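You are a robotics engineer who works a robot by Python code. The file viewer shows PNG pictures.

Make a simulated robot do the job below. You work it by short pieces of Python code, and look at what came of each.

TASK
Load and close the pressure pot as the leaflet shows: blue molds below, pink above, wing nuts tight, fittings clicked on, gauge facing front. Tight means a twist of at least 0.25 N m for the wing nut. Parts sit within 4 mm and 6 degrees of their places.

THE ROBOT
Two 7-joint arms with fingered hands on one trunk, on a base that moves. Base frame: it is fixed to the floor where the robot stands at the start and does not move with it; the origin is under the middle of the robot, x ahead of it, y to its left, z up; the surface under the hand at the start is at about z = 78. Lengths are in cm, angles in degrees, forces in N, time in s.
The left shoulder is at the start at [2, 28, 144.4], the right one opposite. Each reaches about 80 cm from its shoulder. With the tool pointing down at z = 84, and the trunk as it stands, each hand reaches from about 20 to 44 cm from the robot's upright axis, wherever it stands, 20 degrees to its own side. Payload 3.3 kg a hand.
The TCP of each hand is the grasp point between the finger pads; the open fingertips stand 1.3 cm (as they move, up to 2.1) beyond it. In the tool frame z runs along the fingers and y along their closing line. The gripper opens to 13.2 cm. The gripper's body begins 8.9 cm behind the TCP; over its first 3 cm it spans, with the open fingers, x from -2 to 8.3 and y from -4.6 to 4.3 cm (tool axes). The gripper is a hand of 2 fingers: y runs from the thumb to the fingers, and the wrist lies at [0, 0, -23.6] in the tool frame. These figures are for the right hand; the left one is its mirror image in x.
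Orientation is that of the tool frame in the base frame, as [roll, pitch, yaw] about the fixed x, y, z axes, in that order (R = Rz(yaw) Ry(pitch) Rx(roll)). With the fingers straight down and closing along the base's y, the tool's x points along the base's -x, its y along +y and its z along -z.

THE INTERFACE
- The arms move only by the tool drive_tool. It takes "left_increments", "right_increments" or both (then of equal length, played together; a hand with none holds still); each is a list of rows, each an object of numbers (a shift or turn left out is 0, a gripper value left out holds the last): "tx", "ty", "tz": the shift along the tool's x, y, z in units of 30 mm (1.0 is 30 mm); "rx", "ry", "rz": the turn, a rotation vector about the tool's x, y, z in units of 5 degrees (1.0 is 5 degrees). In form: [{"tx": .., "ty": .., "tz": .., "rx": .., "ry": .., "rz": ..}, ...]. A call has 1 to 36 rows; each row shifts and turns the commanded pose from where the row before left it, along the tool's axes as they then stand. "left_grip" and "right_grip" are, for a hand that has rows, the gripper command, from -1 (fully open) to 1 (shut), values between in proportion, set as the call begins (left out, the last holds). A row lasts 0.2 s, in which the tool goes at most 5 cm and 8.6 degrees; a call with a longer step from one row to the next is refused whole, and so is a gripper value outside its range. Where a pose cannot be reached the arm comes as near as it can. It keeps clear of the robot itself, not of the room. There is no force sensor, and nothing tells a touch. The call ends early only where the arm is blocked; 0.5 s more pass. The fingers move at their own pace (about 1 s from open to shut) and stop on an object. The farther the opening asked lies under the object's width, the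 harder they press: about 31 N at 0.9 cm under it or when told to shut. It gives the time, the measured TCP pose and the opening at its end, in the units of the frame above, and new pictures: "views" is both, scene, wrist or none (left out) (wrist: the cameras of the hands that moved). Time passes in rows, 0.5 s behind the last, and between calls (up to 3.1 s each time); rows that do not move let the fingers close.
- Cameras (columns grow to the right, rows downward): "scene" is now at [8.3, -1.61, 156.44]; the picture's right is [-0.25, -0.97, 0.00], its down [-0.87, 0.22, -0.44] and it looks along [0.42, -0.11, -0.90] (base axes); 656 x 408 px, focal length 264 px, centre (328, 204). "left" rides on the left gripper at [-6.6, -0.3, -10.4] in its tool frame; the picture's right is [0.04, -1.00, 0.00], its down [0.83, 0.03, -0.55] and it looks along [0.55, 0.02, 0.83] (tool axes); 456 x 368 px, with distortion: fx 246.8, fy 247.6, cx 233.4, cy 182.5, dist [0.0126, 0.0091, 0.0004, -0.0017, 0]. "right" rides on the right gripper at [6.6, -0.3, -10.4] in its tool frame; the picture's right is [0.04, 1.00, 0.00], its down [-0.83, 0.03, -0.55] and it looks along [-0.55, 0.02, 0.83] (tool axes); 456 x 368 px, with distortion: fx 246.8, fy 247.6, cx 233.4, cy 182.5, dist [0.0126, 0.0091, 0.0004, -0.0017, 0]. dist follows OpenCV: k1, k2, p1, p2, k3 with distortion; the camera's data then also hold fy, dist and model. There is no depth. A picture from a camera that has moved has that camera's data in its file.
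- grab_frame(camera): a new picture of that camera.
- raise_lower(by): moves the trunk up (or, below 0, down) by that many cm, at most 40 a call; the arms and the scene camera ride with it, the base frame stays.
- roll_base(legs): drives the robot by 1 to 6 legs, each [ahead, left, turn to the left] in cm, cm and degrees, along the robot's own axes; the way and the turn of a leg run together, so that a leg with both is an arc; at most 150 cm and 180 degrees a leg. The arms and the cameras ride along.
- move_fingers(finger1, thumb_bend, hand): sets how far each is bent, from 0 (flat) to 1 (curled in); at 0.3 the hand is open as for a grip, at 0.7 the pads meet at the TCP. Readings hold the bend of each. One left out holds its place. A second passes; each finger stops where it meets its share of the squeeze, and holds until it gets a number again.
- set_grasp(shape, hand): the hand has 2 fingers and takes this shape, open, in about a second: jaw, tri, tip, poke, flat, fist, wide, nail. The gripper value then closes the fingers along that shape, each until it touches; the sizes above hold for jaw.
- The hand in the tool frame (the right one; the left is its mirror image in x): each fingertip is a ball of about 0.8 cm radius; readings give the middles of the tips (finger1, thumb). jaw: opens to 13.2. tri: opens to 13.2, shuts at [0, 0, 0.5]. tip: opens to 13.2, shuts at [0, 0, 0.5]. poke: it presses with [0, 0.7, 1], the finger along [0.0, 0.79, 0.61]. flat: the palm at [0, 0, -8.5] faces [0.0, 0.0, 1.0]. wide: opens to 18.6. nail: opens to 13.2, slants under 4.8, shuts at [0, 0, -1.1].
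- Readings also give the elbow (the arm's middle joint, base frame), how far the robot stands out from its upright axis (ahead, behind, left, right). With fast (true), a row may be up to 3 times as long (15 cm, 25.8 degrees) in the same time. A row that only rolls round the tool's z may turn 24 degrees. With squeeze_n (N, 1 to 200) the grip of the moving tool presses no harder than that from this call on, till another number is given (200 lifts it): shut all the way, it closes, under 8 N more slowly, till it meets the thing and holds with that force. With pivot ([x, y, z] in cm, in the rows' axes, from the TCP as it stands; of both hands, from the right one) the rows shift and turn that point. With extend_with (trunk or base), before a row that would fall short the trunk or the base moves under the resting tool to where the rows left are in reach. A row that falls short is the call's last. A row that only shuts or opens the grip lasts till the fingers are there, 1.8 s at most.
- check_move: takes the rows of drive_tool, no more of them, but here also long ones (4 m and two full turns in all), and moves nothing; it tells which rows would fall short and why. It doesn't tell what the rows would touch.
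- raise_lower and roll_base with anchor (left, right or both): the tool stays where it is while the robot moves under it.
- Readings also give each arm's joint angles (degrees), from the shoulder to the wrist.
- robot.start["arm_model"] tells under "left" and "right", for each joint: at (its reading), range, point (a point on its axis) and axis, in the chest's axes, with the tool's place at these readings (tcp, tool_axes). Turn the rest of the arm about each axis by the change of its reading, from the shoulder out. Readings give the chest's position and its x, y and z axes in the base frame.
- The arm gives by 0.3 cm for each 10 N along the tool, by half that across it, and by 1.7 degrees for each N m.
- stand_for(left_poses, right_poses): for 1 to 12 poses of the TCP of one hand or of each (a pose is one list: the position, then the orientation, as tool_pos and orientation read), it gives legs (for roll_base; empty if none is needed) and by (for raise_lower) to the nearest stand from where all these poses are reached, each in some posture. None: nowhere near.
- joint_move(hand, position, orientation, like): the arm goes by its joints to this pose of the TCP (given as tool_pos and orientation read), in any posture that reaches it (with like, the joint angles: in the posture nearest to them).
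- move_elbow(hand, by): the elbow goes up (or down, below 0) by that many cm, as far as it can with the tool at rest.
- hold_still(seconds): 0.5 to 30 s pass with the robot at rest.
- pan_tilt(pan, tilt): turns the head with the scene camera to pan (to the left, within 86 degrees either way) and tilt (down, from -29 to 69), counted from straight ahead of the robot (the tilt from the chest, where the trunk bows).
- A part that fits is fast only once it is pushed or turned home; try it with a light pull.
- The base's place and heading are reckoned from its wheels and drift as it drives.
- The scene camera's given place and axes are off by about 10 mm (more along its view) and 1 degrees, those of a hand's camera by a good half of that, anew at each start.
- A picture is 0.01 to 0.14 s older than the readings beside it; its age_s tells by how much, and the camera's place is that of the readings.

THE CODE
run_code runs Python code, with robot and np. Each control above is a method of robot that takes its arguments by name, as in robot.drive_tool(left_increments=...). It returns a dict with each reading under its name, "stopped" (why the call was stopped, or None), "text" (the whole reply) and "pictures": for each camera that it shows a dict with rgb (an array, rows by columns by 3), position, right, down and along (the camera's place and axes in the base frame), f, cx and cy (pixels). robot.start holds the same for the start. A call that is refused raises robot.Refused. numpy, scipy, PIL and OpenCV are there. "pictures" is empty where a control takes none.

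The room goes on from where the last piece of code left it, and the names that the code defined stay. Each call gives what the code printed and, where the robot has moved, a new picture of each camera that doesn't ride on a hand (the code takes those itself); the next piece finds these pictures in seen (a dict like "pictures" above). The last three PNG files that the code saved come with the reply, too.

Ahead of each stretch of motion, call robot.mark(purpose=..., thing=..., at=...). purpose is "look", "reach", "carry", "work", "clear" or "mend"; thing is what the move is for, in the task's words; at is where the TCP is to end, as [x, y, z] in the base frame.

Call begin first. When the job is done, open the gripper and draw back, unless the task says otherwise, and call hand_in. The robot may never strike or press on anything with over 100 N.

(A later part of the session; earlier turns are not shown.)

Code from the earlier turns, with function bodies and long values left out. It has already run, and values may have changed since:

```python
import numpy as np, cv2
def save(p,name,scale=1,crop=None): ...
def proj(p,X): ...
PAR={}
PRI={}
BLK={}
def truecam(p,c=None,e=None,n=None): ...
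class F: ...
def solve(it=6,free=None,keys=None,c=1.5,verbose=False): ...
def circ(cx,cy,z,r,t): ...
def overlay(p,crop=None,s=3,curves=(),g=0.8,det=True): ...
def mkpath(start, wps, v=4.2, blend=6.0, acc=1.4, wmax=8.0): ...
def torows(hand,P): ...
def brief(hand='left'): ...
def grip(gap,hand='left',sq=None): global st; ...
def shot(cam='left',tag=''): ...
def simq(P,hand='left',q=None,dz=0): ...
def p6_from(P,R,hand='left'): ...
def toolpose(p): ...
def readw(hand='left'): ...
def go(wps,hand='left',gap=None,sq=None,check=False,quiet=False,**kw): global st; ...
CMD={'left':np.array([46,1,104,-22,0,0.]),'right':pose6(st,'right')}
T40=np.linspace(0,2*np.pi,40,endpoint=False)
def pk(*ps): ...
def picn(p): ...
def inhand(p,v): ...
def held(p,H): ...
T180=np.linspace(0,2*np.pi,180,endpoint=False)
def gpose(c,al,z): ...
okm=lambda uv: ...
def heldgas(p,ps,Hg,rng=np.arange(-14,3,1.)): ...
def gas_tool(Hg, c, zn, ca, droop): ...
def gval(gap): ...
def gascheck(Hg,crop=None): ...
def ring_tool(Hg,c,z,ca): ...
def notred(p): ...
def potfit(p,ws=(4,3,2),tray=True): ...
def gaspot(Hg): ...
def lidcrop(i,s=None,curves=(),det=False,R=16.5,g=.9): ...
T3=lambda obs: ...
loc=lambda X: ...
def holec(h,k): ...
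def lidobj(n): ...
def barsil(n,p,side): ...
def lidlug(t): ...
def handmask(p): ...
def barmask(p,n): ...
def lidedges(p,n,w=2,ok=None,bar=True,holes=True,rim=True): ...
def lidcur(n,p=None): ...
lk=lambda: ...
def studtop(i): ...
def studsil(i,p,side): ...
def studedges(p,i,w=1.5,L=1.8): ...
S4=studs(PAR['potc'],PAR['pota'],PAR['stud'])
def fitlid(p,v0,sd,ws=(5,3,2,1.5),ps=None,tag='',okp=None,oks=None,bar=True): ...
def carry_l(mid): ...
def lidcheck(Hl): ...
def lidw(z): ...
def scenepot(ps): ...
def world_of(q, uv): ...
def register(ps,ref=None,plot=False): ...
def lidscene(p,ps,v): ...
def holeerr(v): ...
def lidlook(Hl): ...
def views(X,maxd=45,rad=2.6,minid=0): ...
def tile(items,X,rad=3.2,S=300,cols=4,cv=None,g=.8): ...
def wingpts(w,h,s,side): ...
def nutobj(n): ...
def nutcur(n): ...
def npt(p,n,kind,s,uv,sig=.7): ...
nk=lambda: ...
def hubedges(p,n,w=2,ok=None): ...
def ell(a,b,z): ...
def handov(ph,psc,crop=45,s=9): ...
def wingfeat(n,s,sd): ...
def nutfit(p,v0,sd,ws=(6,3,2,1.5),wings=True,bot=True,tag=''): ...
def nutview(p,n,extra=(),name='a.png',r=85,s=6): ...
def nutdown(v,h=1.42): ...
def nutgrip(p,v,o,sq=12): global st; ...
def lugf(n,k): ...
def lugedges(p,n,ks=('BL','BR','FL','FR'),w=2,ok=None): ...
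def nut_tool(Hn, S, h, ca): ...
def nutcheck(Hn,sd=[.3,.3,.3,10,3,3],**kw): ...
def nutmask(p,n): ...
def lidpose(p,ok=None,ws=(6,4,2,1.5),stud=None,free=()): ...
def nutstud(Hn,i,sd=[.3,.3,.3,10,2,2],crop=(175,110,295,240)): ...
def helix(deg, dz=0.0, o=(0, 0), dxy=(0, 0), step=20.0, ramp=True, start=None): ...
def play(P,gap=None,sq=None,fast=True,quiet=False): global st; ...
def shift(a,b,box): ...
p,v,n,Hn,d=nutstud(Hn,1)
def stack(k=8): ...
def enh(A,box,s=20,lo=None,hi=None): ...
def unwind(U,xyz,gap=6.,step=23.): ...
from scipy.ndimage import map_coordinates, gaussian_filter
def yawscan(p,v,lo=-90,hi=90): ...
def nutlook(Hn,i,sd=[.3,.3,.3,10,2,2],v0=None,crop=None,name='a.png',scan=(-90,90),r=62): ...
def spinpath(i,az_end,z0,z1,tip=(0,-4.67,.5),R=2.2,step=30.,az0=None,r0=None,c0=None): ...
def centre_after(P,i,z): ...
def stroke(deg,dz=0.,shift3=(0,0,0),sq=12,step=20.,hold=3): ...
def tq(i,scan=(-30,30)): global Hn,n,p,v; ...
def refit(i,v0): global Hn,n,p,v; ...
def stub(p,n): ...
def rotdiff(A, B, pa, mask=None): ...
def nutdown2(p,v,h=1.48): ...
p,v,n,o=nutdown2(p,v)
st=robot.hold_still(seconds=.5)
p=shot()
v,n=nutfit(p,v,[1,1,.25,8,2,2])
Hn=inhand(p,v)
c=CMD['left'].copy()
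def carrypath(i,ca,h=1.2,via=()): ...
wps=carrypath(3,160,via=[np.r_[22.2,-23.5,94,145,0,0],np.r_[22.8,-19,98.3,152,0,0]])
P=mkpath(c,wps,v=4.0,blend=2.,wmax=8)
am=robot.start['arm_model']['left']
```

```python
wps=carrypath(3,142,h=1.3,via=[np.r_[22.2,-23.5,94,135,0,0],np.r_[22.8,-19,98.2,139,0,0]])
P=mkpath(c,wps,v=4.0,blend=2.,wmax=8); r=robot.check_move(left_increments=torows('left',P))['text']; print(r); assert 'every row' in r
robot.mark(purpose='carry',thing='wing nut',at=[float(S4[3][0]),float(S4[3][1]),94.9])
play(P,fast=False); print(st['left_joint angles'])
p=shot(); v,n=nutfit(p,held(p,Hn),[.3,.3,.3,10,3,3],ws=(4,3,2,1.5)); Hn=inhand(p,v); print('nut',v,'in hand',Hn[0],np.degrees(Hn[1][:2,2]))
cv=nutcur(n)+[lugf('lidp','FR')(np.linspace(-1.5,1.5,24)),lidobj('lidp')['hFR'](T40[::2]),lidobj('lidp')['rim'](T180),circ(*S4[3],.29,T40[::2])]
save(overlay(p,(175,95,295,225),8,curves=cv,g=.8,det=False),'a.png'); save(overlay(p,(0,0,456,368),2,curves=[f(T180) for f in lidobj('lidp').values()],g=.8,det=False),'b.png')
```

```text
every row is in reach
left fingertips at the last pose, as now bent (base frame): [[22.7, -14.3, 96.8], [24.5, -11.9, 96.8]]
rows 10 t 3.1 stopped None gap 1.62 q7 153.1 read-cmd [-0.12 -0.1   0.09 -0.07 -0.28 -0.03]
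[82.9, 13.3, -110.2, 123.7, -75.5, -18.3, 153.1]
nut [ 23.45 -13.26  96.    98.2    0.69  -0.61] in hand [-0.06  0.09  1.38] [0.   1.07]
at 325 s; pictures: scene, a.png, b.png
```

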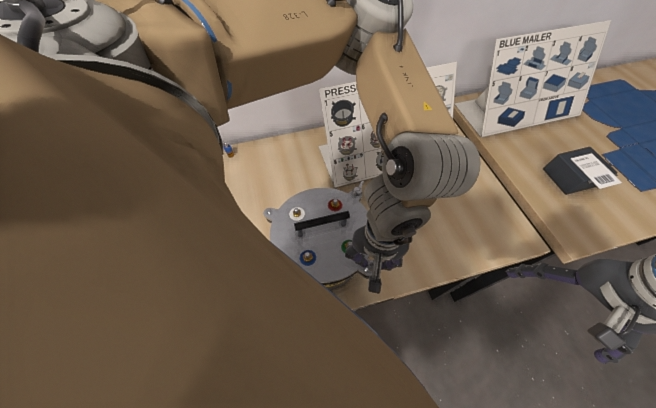

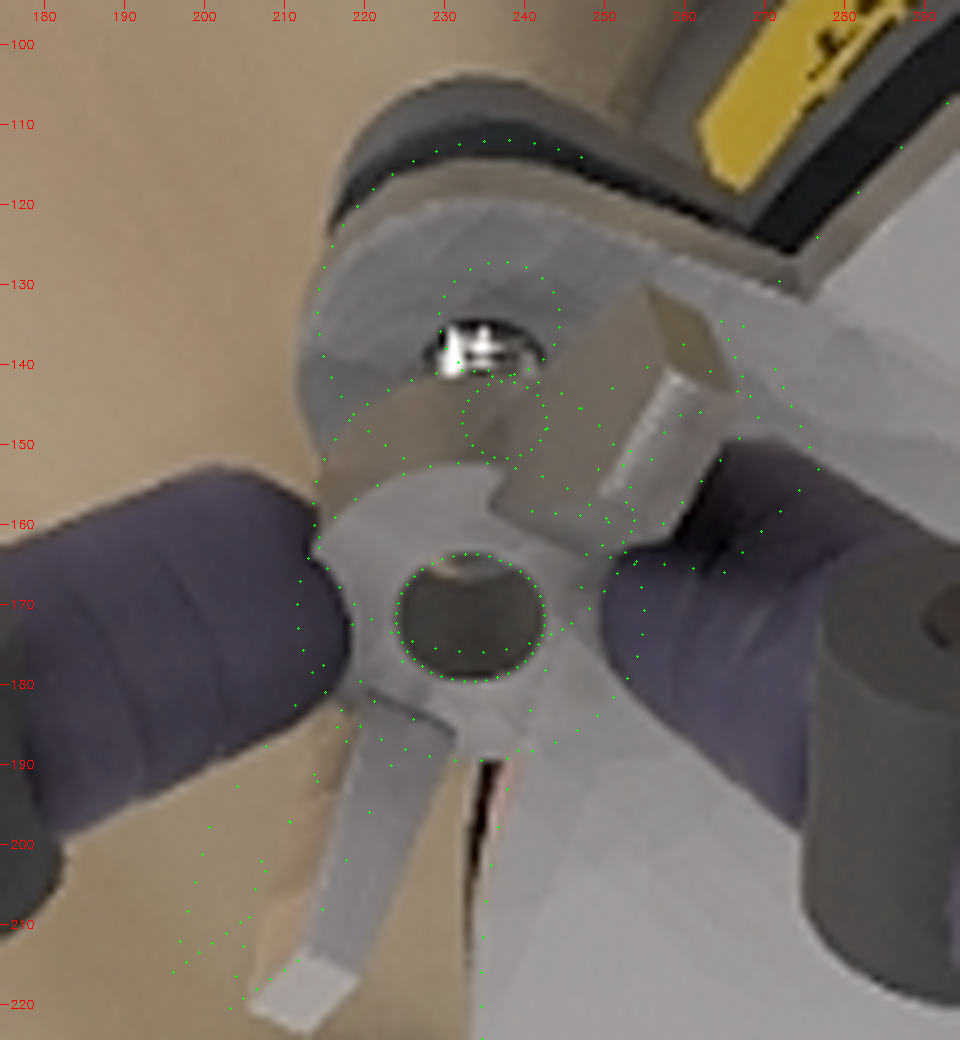

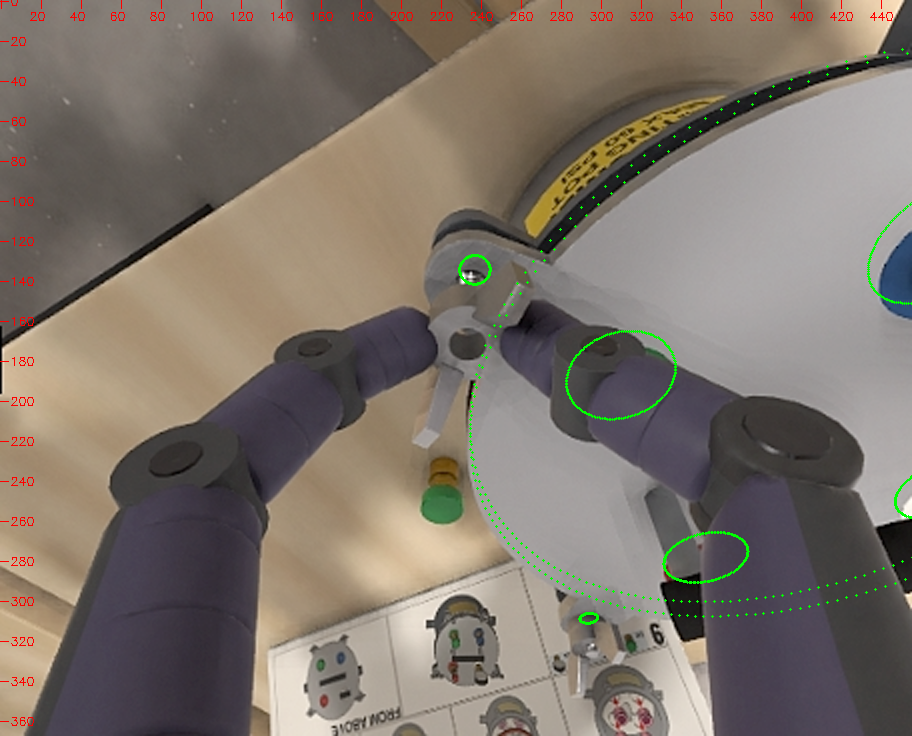

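```python
LID0=PAR['lidp'].copy()
PAR['lidp']=LID0+[0,0,.105,0,.46,.2]
def lidpose2(p,ok=None,ws=(12,8,5,3,2,1.5),sd=[.3,.3,.2,.15,.15,.15]):
    PRI[picn(p)]=(np.zeros(6),np.array(sd))
    for w in ws:
        lidedges(p,'lidp',w,ok=ok,holes=False); lugedges(p,'lidp',w=min(w,4),ok=ok)
        solve(3,free=[picn(p)],keys=[k for k in pk(p) if k[1].startswith(('lidp','stop'))])
def nutover(i,name='a.png',init=None):
    global p,v,n,Hn,d
    p=shot(); v,n=nutfit(p,held(p,Hn),[.3,.3,.3,10,3,3],ws=(4,3,2),wings=False); v[3]=yawscan(p,v,-40,40)[0]
    v,n=nutfit(p,v,[.3,.3,.3,4,3,3],ws=(2,1.5,1.5),tag='a'); Hn=inhand(p,v); ok=nutmask(p,n)
    if init is not None: PAR[picn(p)][:]=init
    lidpose2(p,ok=ok); v=held(p,Hn); PAR[n]=v.copy(); d=S4[i]-v[:3]; k=('BL','BR','FL','FR')[i]
    print('stud-nut',d,'tilt',v[4:],'in hand',Hn[0],'wing %.1f'%np.degrees(np.arctan2(Hn[1][1,0],Hn[1][0,0])),'pic',PAR[picn(p)],'seen-cmd',p6_from(*toolpose(p))-CMD['left'])
    cv=nutcur(n)+[lugf('lidp',k)(np.linspace(-1.5,1.5,24)),lidobj('lidp')['h'+k](T40[::2]),lidobj('lidp')['rim'](T180),circ(*S4[i],.29,T40[::2])]
    save(overlay(p,(175,100,295,230),8,curves=cv,g=.8,det=False),name)
nutover(3)
save(overlay(p,(0,0,456,368),2,curves=[f(T180) for f in lidobj('lidp').values()],g=.8,det=True),'b.png')
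```

```text
stud-nut [ 0.11  0.05 -1.16] tilt [ 0.41 -0.51] in hand [-0.05  0.1   1.4 ] wing -148.6 pic [ 0.13 -0.21  0.34  0.1  -0.    0.07] seen-cmd [-0.07 -0.07 -0.19 -0.05 -0.25 -0.01]
at 325 s; pictures: a.png, b.png
```

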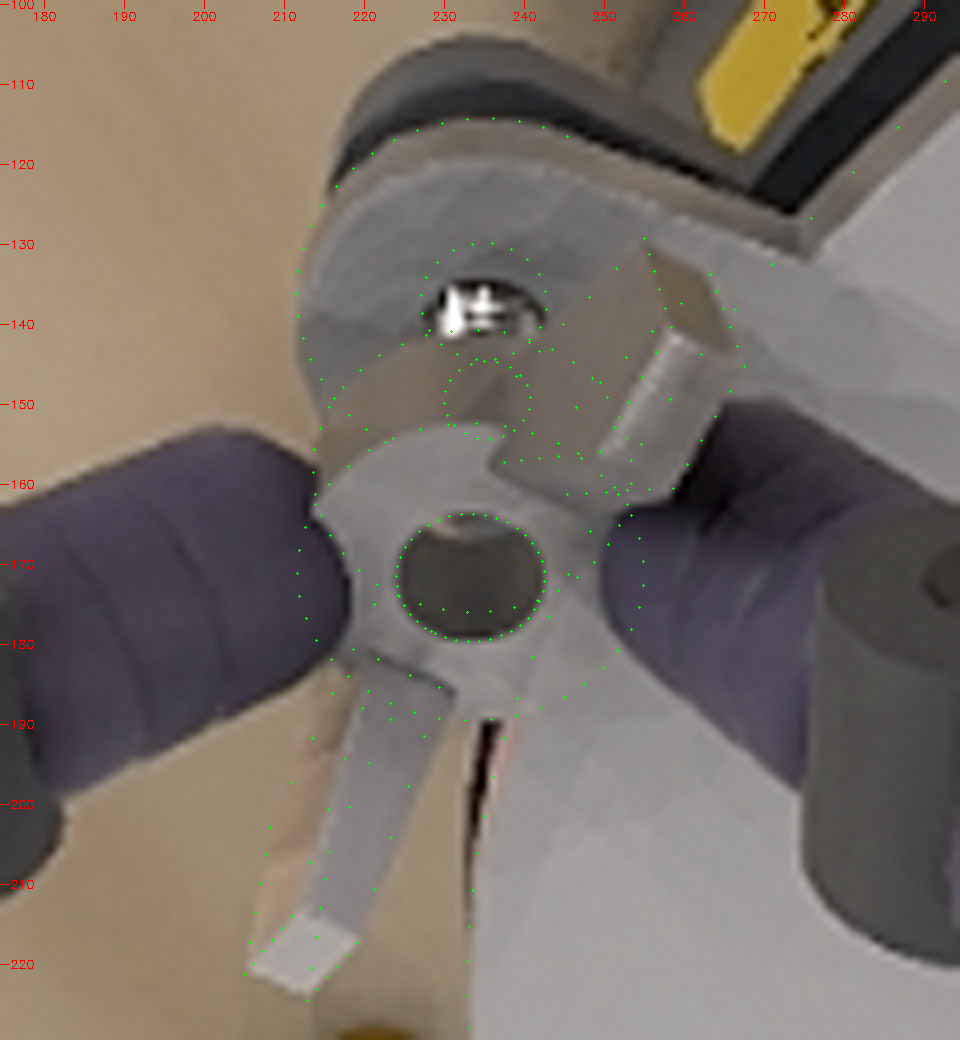

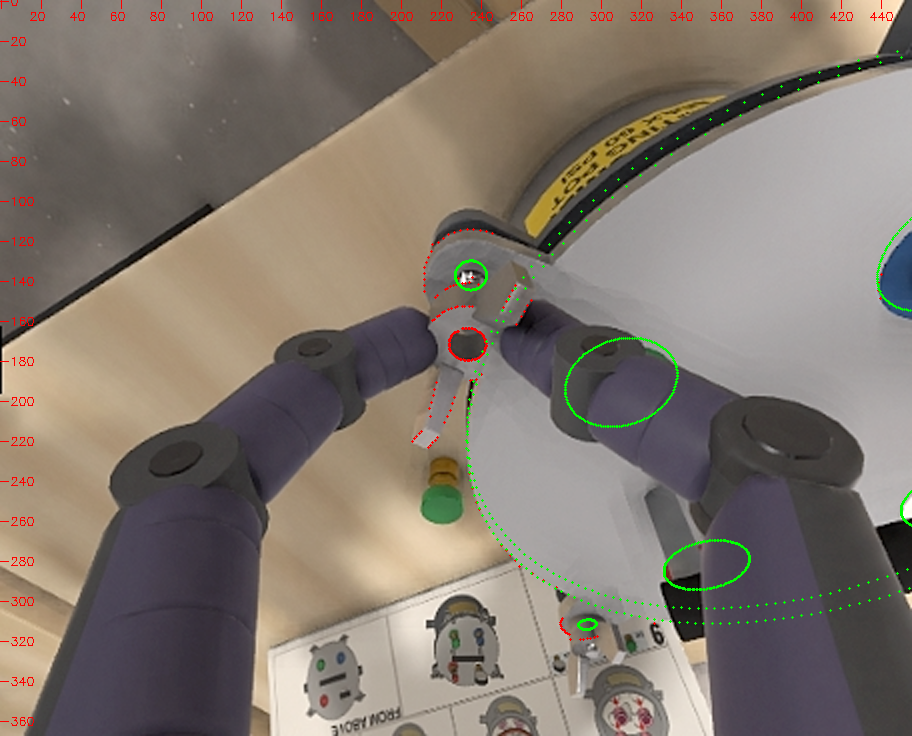

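```python
def seedlid(p,i,uv,iters=3):
    # shift the picture's pose sideways so that the lug hole's middle falls on uv
    k=('BL','BR','FL','FR')[i]; e=PAR[picn(p)]; e[:]=0
    X=lambda:proj(truecam(p),lidobj('lidp')['h'+k](T40).mean(0))
    for _ in range(iters):
        u0=X(); J=[]
        for j in range(3):
            e[j]+=.1; J.append((X()-u0)/.1); e[j]-=.1
        e[:3]+=np.linalg.pinv(np.array(J).T)@(np.array(uv)-u0)
    return e.copy()
for k in [k for k in pk(p) if k[1].startswith(('lidp','stop'))]: BLK.pop(k)
print(seedlid(p,3,(234.8,141.2)))
lidpose2(p,ok=nutmask(p,n) if False else None,ws=(3,2.5,2,1.5),sd=[.4,.4,.3,.4,.4,.3]); print(PAR[picn(p)])
v=held(p,Hn); PAR[n]=v.copy(); d=S4[3]-v[:3]; print('stud-nut',d,v,'seen-cmd',p6_from(*toolpose(p))-CMD['left'])
cv=nutcur(n)+[lugf('lidp','FR')(np.linspace(-1.5,1.5,24)),lidobj('lidp')['hFR'](T40[::2]),lidobj('lidp')['rim'](T180),circ(*S4[3],.29,T40[::2])]
save(overlay(p,(175,95,295,225),8,curves=cv,g=.8,det=False),'a.png')
save(overlay(p,(0,0,456,368),3,curves=[f(T180) for f in lidobj('lidp').values()]+[circ(*S4[1],.29,T40[::2])],g=.8,det=True),'b.png')
```

```text
[ 0.13 -0.34 -0.07  0.    0.    0.  ]
[ 0.25 -0.48  0.13  0.42  0.37 -0.12]
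stud-nut [ 0.29 -0.17 -1.21] [ 23.38 -12.98  95.65 110.17   0.05  -0.62] seen-cmd [-0.25  0.15 -0.14 -0.42 -0.61 -0.12]
at 325 s; pictures: a.png, b.png
```

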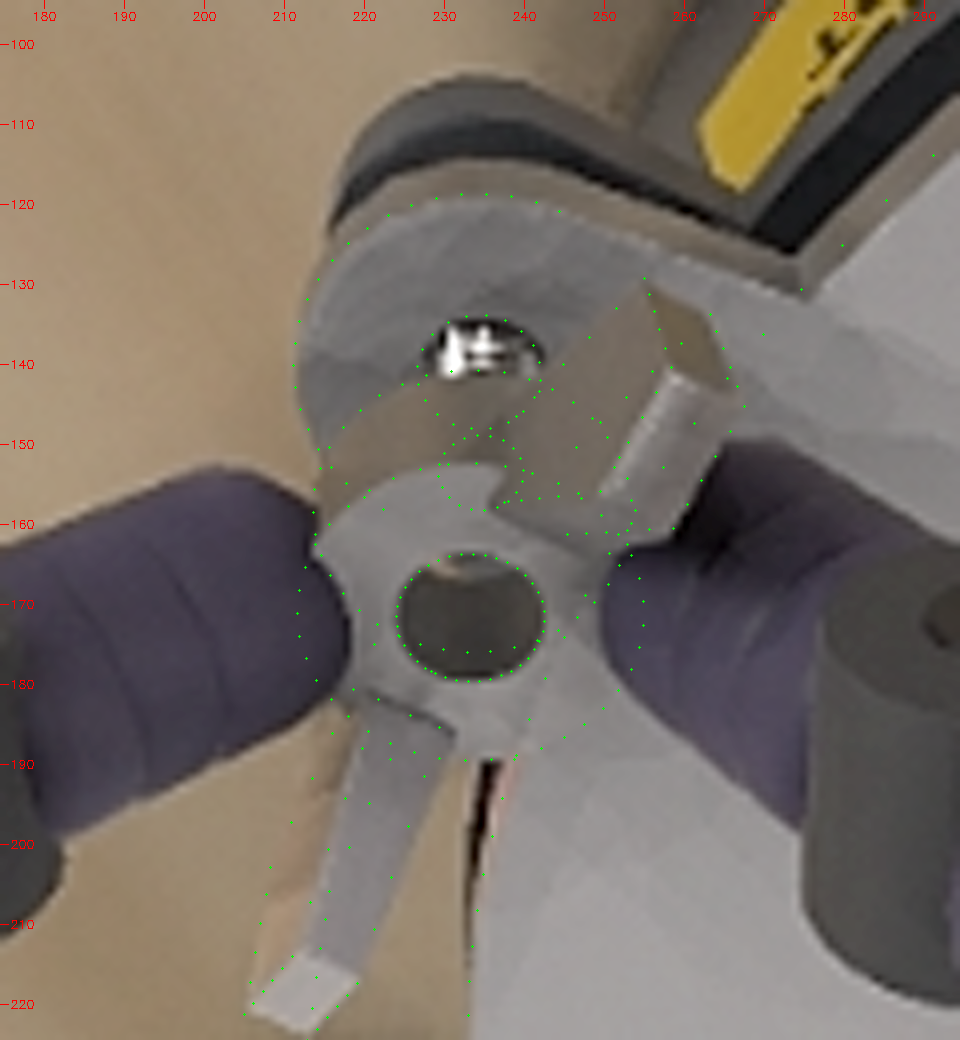

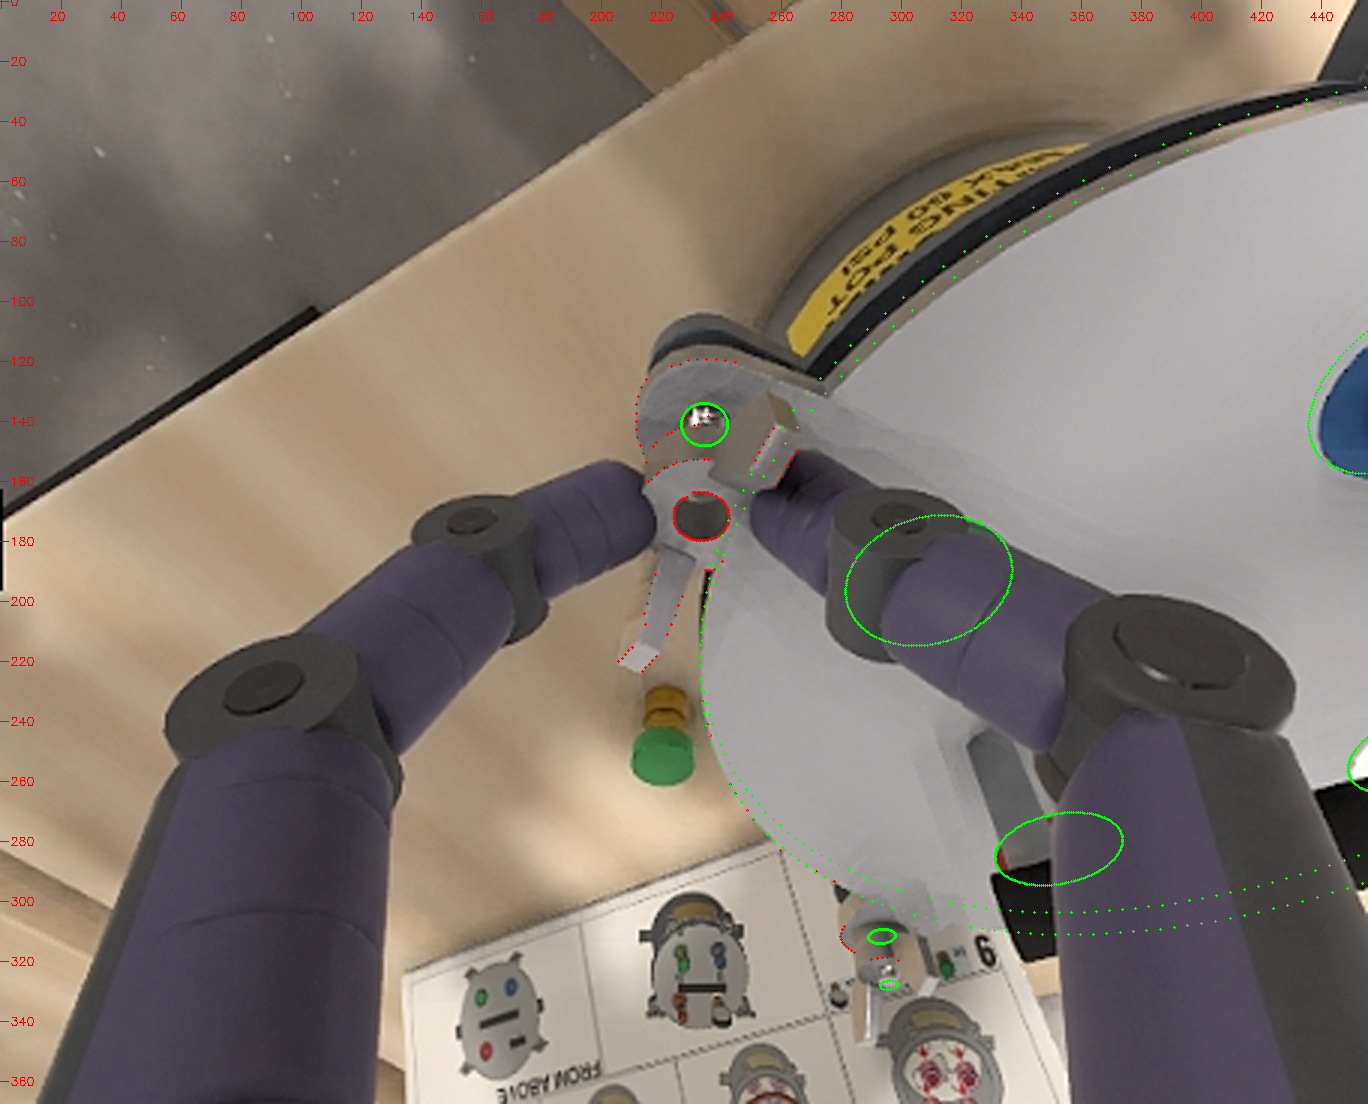

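```python
from scipy.optimize import least_squares
def edges_on(p,X,img,w,pol=0,thr=3,box=None):
    q=truecam(p); U=proj(q,X); T=np.gradient(U,axis=0); N=np.c_[T[:,1],-T[:,0]]; N/=np.linalg.norm(N,axis=1)[:,None]; out=[]
    s=np.arange(-w,w+.01,.2)
    for k,(u,nr) in enumerate(zip(U,N)):
        if not(4<u[0]<451 and 4<u[1]<363): continue
        if box is not None and not box(u): continue
        tt=np.array([-nr[1],nr[0]]); pr=np.mean([map_coordinates(img,[u[1]+s*nr[1]+a*tt[1],u[0]+s*nr[0]+a*tt[0]],order=3,prefilter=False) for a in(-1,0,1)],0); g=np.gradient(pr,s); g=np.abs(g) if pol==0 else g*pol; j=g.argmax()
        if 0<j<len(s)-1 and g[j]>thr: out.append((X[k],u+s[j]*nr,nr))
    return out
A=stack(6); RB=A[...,0]-A[...,2]; GR=A.mean(2); L=lidobj('lidp'); tt=np.linspace(0,2*np.pi,360)
e=PAR[picn(p)]
for w in (5,3,2):
    E=edges_on(p,L['rim'](tt),GR,w,box=lambda u:u[0]>280 and u[1]<125,pol=0 if False else 0,thr=3) if False else []
    near=edges_on(p,L['rim'](tt),RB,w,box=lambda u:u[0]>280 and u[1]<125,thr=1.5,pol=PS if 'PS' in globals() else 0)
    # keep the inner (top) edge: tan to grey going inward
    U=proj(truecam(p),L['rim'](tt)); c_=proj(truecam(p),PAR['lidp'][:3]); sg=np.sign(np.median([(c_-o[1])@o[2] for o in near])); near=edges_on(p,L['rim'](tt),RB,w,box=lambda u:u[0]>280 and u[1]<125,thr=1.5,pol=-sg)
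    far=edges_on(p,L['rim'](tt),RB,w,box=lambda u:u[0]<280 and 215<u[1]<280,thr=1.5,pol=-sg)
    blue=edges_on(p,L['blue'](tt[::6]),RB,w,thr=4)
    lug=edges_on(p,lugf('lidp','FR')(np.linspace(-1.5,1.5,40)),RB,min(w,2.5),thr=1.5,box=lambda u:u[1]<150)
    hole=edges_on(p,L['hFR'](tt[::9]),GR,1.5,thr=6,box=lambda u:u[1]<139)
    E=near+far+blue+lug+hole; X=np.array([o[0] for o in E]); Uo=np.array([o[1] for o in E]); N=np.array([o[2] for o in E])
    def res(x):
        e[:]=x; return np.r_[((proj(truecam(p),X)-Uo)*N).sum(1)/.5,x/np.array([.5,.5,.4,.7,.7,.5])]
    r=least_squares(res,e.copy(),loss='soft_l1'); res(r.x); print(w,[len(a) for a in(near,far,blue,lug,hole)],e,'rms',np.sqrt(np.mean(r.fun[:-6]**2))*.5)
v=held(p,Hn); PAR[n]=v.copy(); d=S4[3]-v[:3]; print('stud-nut',d,v,'seen-cmd',p6_from(*toolpose(p))-CMD['left'])
cv=nutcur(n)+[lugf('lidp','FR')(np.linspace(-1.5,1.5,24)),lidobj('lidp')['hFR'](T40[::2]),lidobj('lidp')['rim'](T180),circ(*S4[3],.29,T40[::2])]
save(overlay(p,(175,95,295,225),8,curves=cv,g=.8,det=False),'a.png')
save(overlay(p,(200,10,456,368),3,curves=[f(T180) for f in lidobj('lidp').values()]+[circ(*S4[1],.29,T40[::2])],g=.8,det=False),'b.png')
```

```text
5 [41, 35, 18, 31, 8] [ 0.15 -0.84  0.33  1.54  0.09  0.06] rms 0.2678351361084849
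3 [40, 39, 16, 32, 10] [ 0.17 -0.82  0.31  1.44  0.18  0.08] rms 0.31351499721807957
2 [40, 39, 16, 32, 11] [ 0.18 -0.82  0.31  1.44  0.2   0.07] rms 0.3301589076405872
stud-nut [ 0.31 -0.13 -0.99] [ 23.36 -13.02  95.42 110.43  -0.59  -1.41] seen-cmd [-0.29  0.13 -0.36 -0.17 -1.24 -0.91]
at 325 s; pictures: a.png, b.png
```

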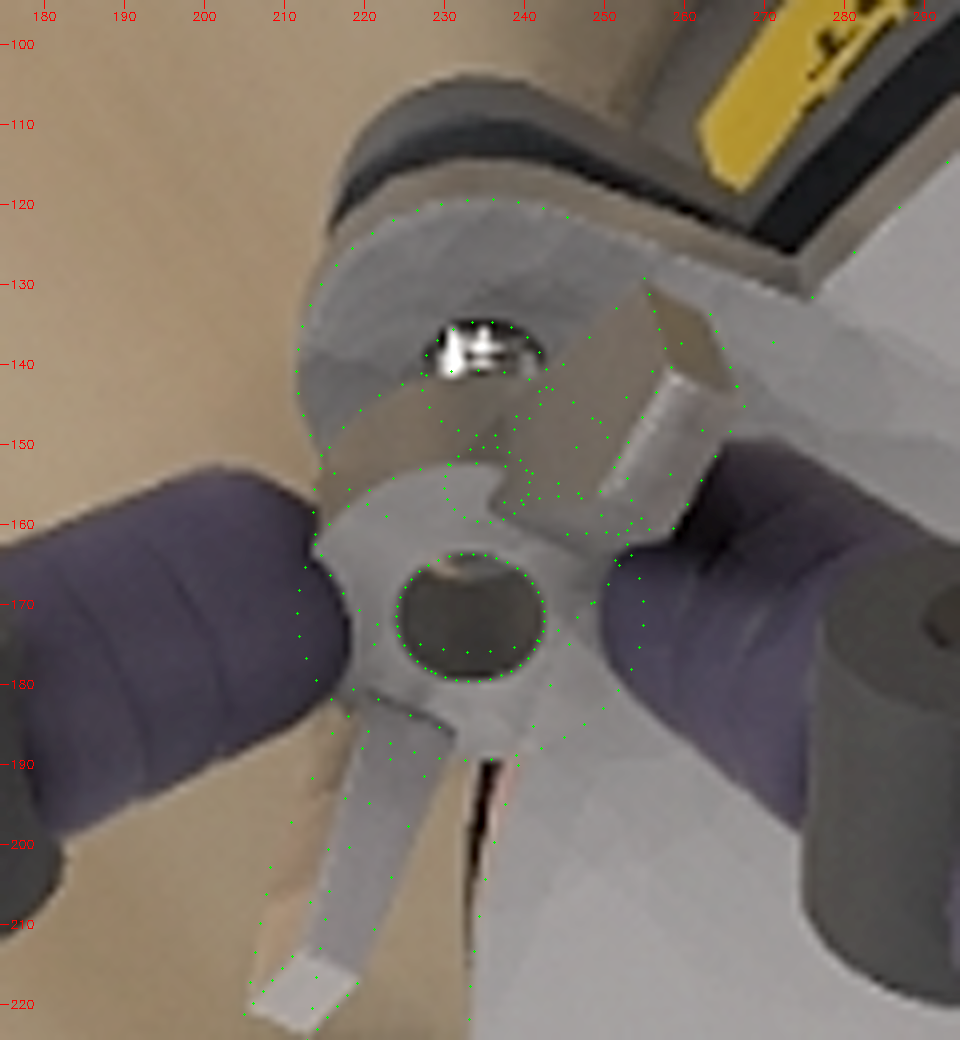

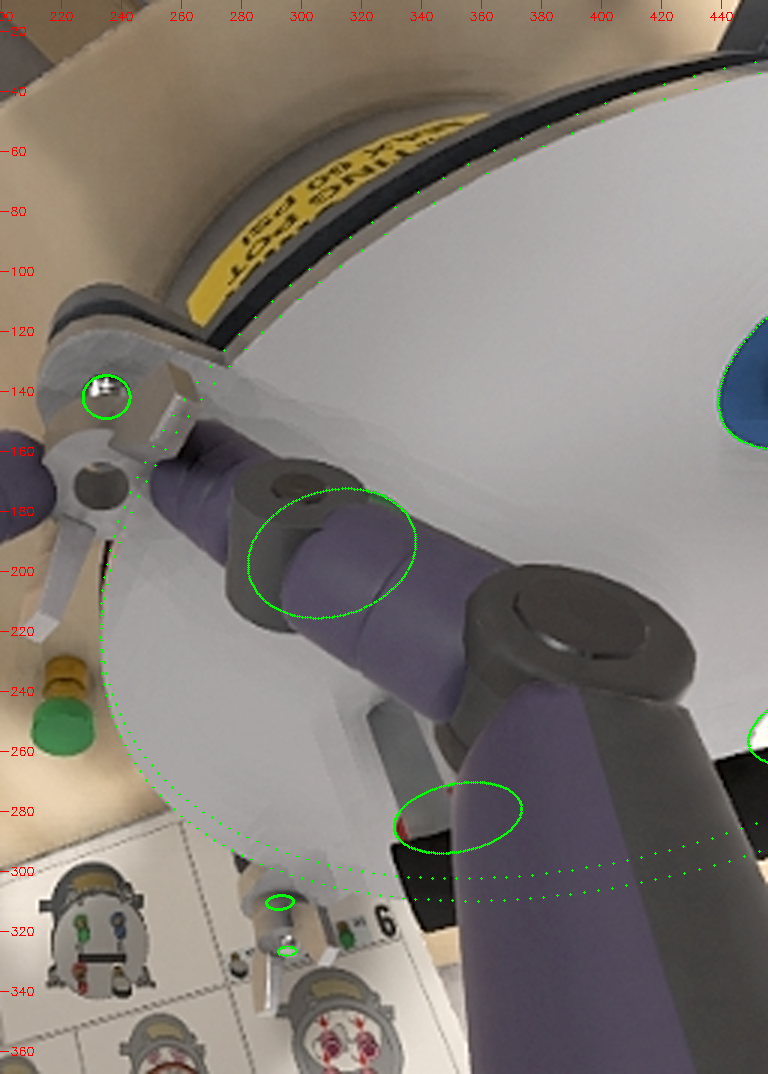

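```python
def lidfit(p,i,A=None,ws=(3,2,2),mask=None,sd=[.5,.5,.4,.7,.7,.5],verbose=True):
    # picture pose on the lid, from colour edges all round (fingers and nut masked out)
    A=p['rgb'].astype(float) if A is None else A; A=gaussian_filter(A,(.5,.5,0)); RB=A[...,0]-A[...,2]; GR=A.mean(2); L=lidobj('lidp'); tt=np.linspace(0,2*np.pi,360); e=PAR[picn(p)]; k=('BL','BR','FL','FR')[i]
    m=np.zeros(GR.shape,np.uint8); cv2.fillPoly(m,[np.array(FM)],1)
    ok=lambda u:m[int(u[1]),int(u[0])]==0 and (mask is None or mask(u[None])[0])
    c0=PAR['lidp']; ang=np.degrees(tt); la=np.array([55.02,-55.02,148.01,-148.01]); X=L['rim'](tt); az=np.degrees(np.arctan2(X[:,1]-c0[1],X[:,0]-c0[0]))-c0[3]
    free=np.abs((az[:,None]-la+180)%360-180).min(1)>12
    for w in ws:
        U=proj(truecam(p),X); c_=proj(truecam(p),c0[:3]); T=np.gradient(U,axis=0); N=np.c_[T[:,1],-T[:,0]]; vis=(U[:,0]>0)&(U[:,0]<456)&(U[:,1]>0)&(U[:,1]<368); sg=np.sign(np.median(((c_-U)*N).sum(1)[vis]))
        rim=[o for o in edges_on(p,X,RB,w,box=ok,thr=2,pol=-sg) if free[np.abs(X-o[0]).sum(1).argmin()]]
        disc=sum([edges_on(p,L[c](tt[::6]),im,w,thr=5,box=ok) for c,im in (('blue',RB),('red',RB),('green',A[...,1]-A[...,0]),('white',GR))],[])
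        lug=edges_on(p,lugf('lidp',k)(np.linspace(-1.5,1.5,40)),RB,min(w,2.5),thr=1.5,box=ok)
        hole=edges_on(p,L['h'+k](tt[::9]),GR,1.5,thr=8,box=ok)
        E=rim+disc+lug+hole; Xs=np.array([o[0] for o in E]); Uo=np.array([o[1] for o in E]); Ns=np.array([o[2] for o in E])
        def res(x):
            e[:]=x; return np.r_[((proj(truecam(p),Xs)-Uo)*Ns).sum(1)/.5,(x-e0)/np.array(sd)]
        e0=np.zeros(6); r=least_squares(res,e.copy(),loss='cauchy'); res(r.x)
    if verbose: print('  lidfit',[len(a) for a in(rim,disc,lug,hole)],e,'med',np.median(np.abs(r.fun[:-6]))*.5)
FM=[[0,368],[25,250],[55,215],[125,180],[135,158],[200,147],[280,144],[325,165],[362,195],[436,205],[456,270],[456,368],[352,368],[352,272],[270,222],[240,180],[180,222],[135,272],[135,368]]
def nutover(i,like=None,name='a.png',full=False):
    global p,v,n,Hn,d
    p0=p; p=shot(); v,n=nutfit(p,held(p,Hn),[.3,.3,.3,10,3,3],ws=(4,3,2),wings=False); v[3]=yawscan(p,v,-40,40)[0]
    v,n=nutfit(p,v,[.3,.3,.3,4,3,3],ws=(2,1.5,1.5),tag='a'); Hn=inhand(p,v); ok=nutmask(p,n)
    if like is not None:
        e=PAR[picn(p)]; f=lambda x:(e.__setitem__(slice(None),x),np.r_[(p6_from(*toolpose(p))-like+180)%360-180])[1]; f(least_squares(f,np.zeros(6)).x)
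    lidfit(p,i,A=stack(4),mask=ok,ws=(4,3,2,2)); v=held(p,Hn); PAR[n]=v.copy(); d=S4[i]-v[:3]; k=('BL','BR','FL','FR')[i]
    print('stud-nut',d,'tilt',v[4:],'in hand',Hn[0],np.degrees(Hn[1][:2,2]),'wing %.1f'%np.degrees(np.arctan2(Hn[1][1,0],Hn[1][0,0])),'seen',p6_from(*toolpose(p)))
    cv=nutcur(n)+[lugf('lidp',k)(np.linspace(-1.5,1.5,24)),lidobj('lidp')['h'+k](T40[::2]),lidobj('lidp')['rim'](T180),circ(*S4[i],.29,T40[::2])]
    save(overlay(p,(175,100,295,230),8,curves=cv,g=.8,det=False),name)
    if full: save(overlay(p,(0,0,456,368),2,curves=[f(T180) for f in lidobj('lidp').values()],g=.8,det=False),'b.png')
seen0=p6_from(*toolpose(p)); mv=np.array([.3,-.14,-.7,0,0,0])
go([(CMD['left']+mv,.5)])
nutover(3,like=seen0+mv,full=True)
```

```text
t=325.9 left [ 24.05 -13.15  96.42 141.9   -0.2   -0.1 ] gap 1.62 tips [[0.02, 1.51, 0.43], [-0.07, -1.39, 0.42]] q [84.3, 13.1, -114.3, 123.0, -71.2, -18.8, 151.8] elbow [41.88, -17.41, 134.13] chest z 138.01 
   rows 2 read-cmd [ 0.   -0.02 -0.07 -0.07 -0.2  -0.1 ]
  lidfit [99, 21, 28, 10] [ 0.12 -0.79  0.17  1.3   0.26  0.18] med 0.19429560635454782
stud-nut [-0.09 -0.11 -0.3 ] tilt [-0.32 -1.03] in hand [-0.05  0.1   1.41] [0.22 0.9 ] wing -148.7 seen [ 23.83 -12.96  96.14 141.86  -1.17  -0.65]
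at 326 s; pictures: scene, a.png, b.png
```

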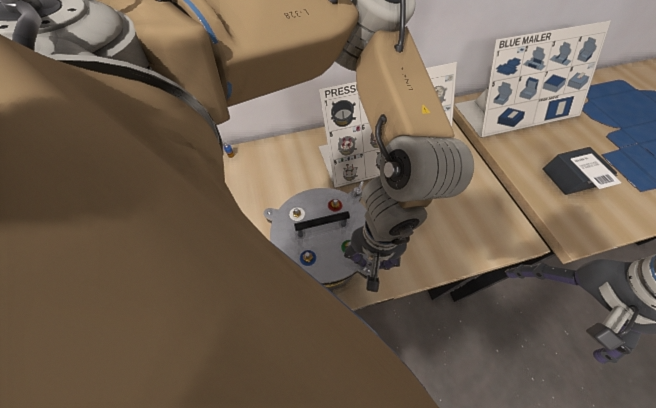

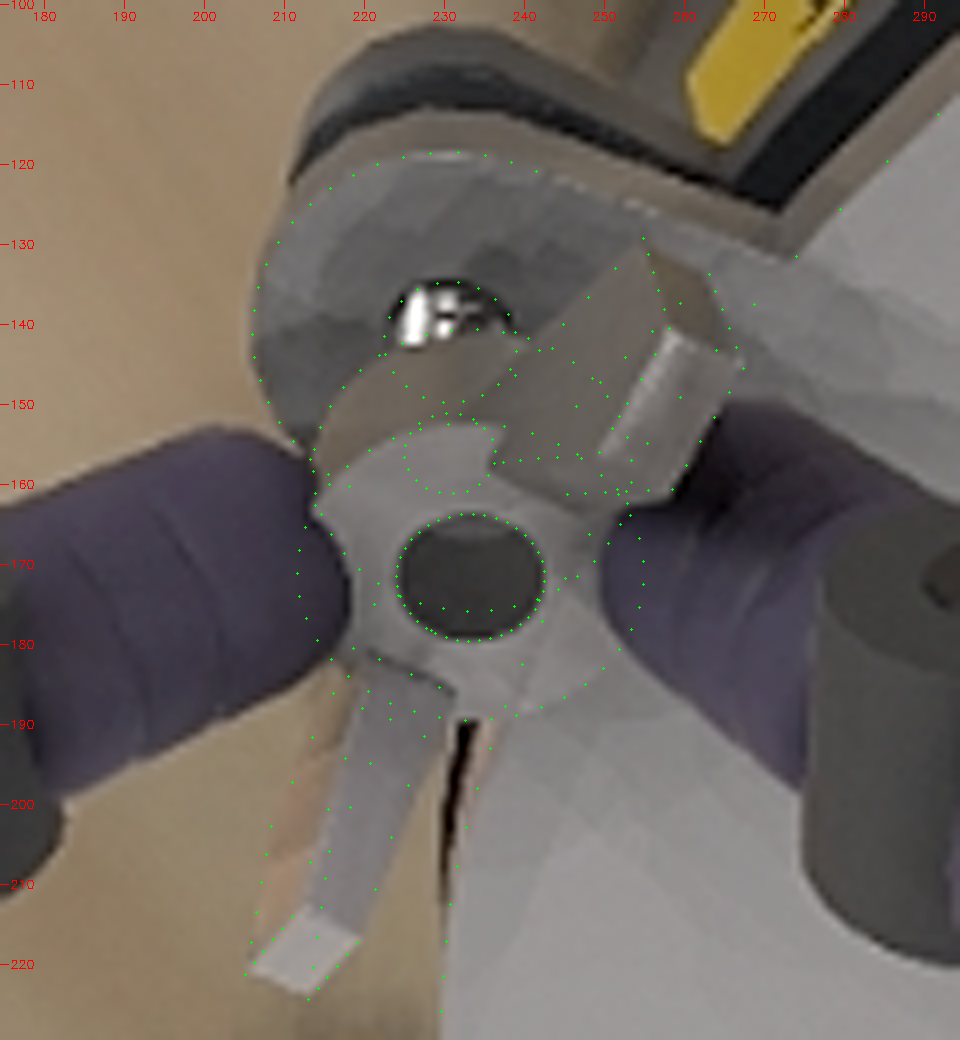

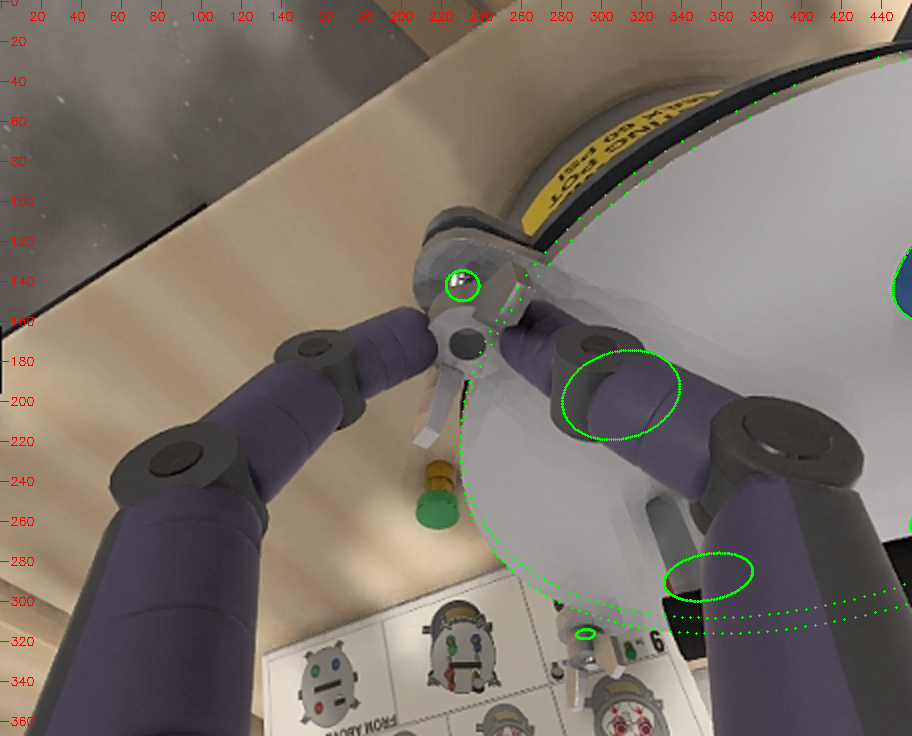

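```python
seen0=p6_from(*toolpose(p)); mv=np.array([-.1,-.1,-1.0,0,0,0]); c=CMD['left'].copy()
go([(c+[-.1,-.1,-.25,0,0,0],.4),(c+mv,.4)],blend=.02)
nutover(3,like=seen0+mv); print(st['left_fingertips'])
```

```text
t=326.7 left [ 23.82 -13.22  95.55 141.9   -0.2   -0.1 ] gap 1.62 tips [[0.02, 1.51, 0.43], [-0.07, -1.39, 0.42]] q [82.8, 12.8, -114.9, 121.0, -70.5, -19.9, 150.1] elbow [41.63, -17.47, 133.34] chest z 138.0 
   rows 3 read-cmd [-0.13  0.01  0.06 -0.07 -0.2  -0.1 ]
  lidfit [101, 12, 24, 0] [ 0.26 -0.69  0.24  1.28  0.41  0.22] med 0.1668421139220426
stud-nut [0.06 0.02 0.78] tilt [0.99 1.98] in hand [-0.07  0.11  1.47] [3.5  0.18] wing -148.6 seen [ 23.71 -13.08  95.13 141.82  -1.32  -0.66]
[[0.02, 1.51, 0.43], [-0.07, -1.39, 0.42]]
at 327 s; pictures: scene, a.png
```

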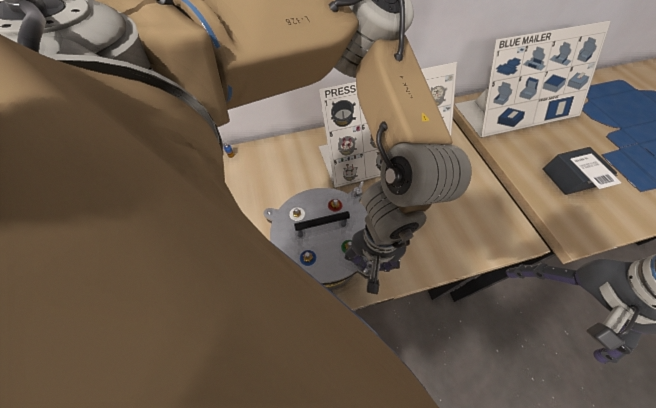

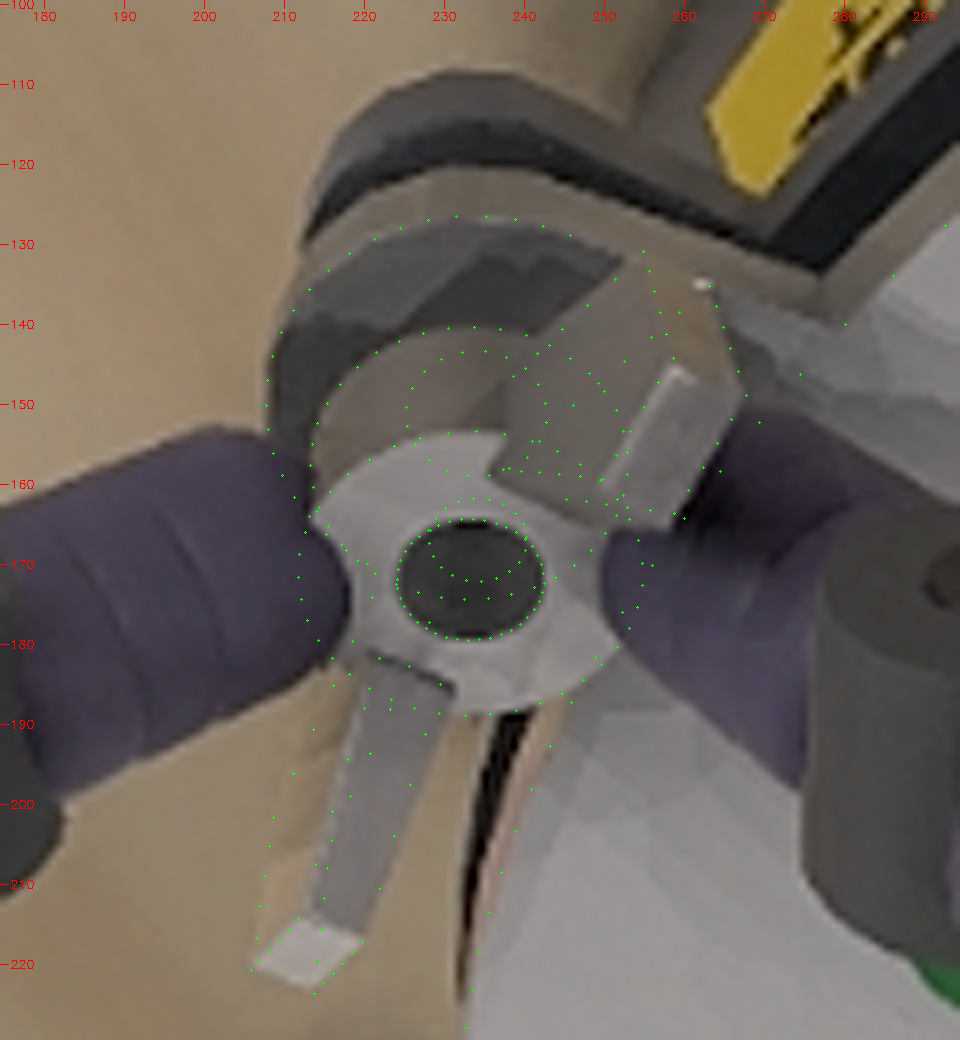

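```python
robot.mark(purpose='work',thing='wing nut',at=[float(S4[3][0]),float(S4[3][1]),94.7])
seen0=p6_from(*toolpose(p)); c0=CMD['left'].copy()
P1=helix(-20,-.5,(-.03,.1),step=8); P2=helix(-60,-.1,(-.03,.1),step=15,start=P1[-1],ramp=False)
play(np.r_[P1,P2[1:]])
nutover(3,like=seen0+CMD['left']-c0,full=True); print(st['left_fingertips'],st['left_joint angles']); print('stub',stub(p,n)[0])
```

```text
rows 8 t 2.1 stopped None gap 1.46 q7 69.7 read-cmd [-0.06  0.13  0.06 -0.37  0.05  0.09]
code227:3: RuntimeWarning: invalid value encountered in divide
  q=truecam(p); U=proj(q,X); T=np.gradient(U,axis=0); N=np.c_[T[:,1],-T[:,0]]; N/=np.linalg.norm(N,axis=1)[:,None]; out=[]
  lidfit [47, 60, 2, 0] [-0.35 -0.4   0.17  0.92 -0.84 -0.58] med 0.15669942846001947
stud-nut [ 0.06 -0.08  1.21] tilt [-1.22 -0.42] in hand [-0.06  0.2   1.42] [0.2  0.03] wing -153.1 seen [ 23.74 -13.18  94.65  61.69  -1.38  -0.3 ]
[[0.06, 1.63, 0.47], [0.01, -1.35, 0.42]] [86.3, 10.5, -121.5, 120.2, -63.2, -19.1, 69.7]
stub nan
at 329 s; pictures: scene, a.png, b.png
```

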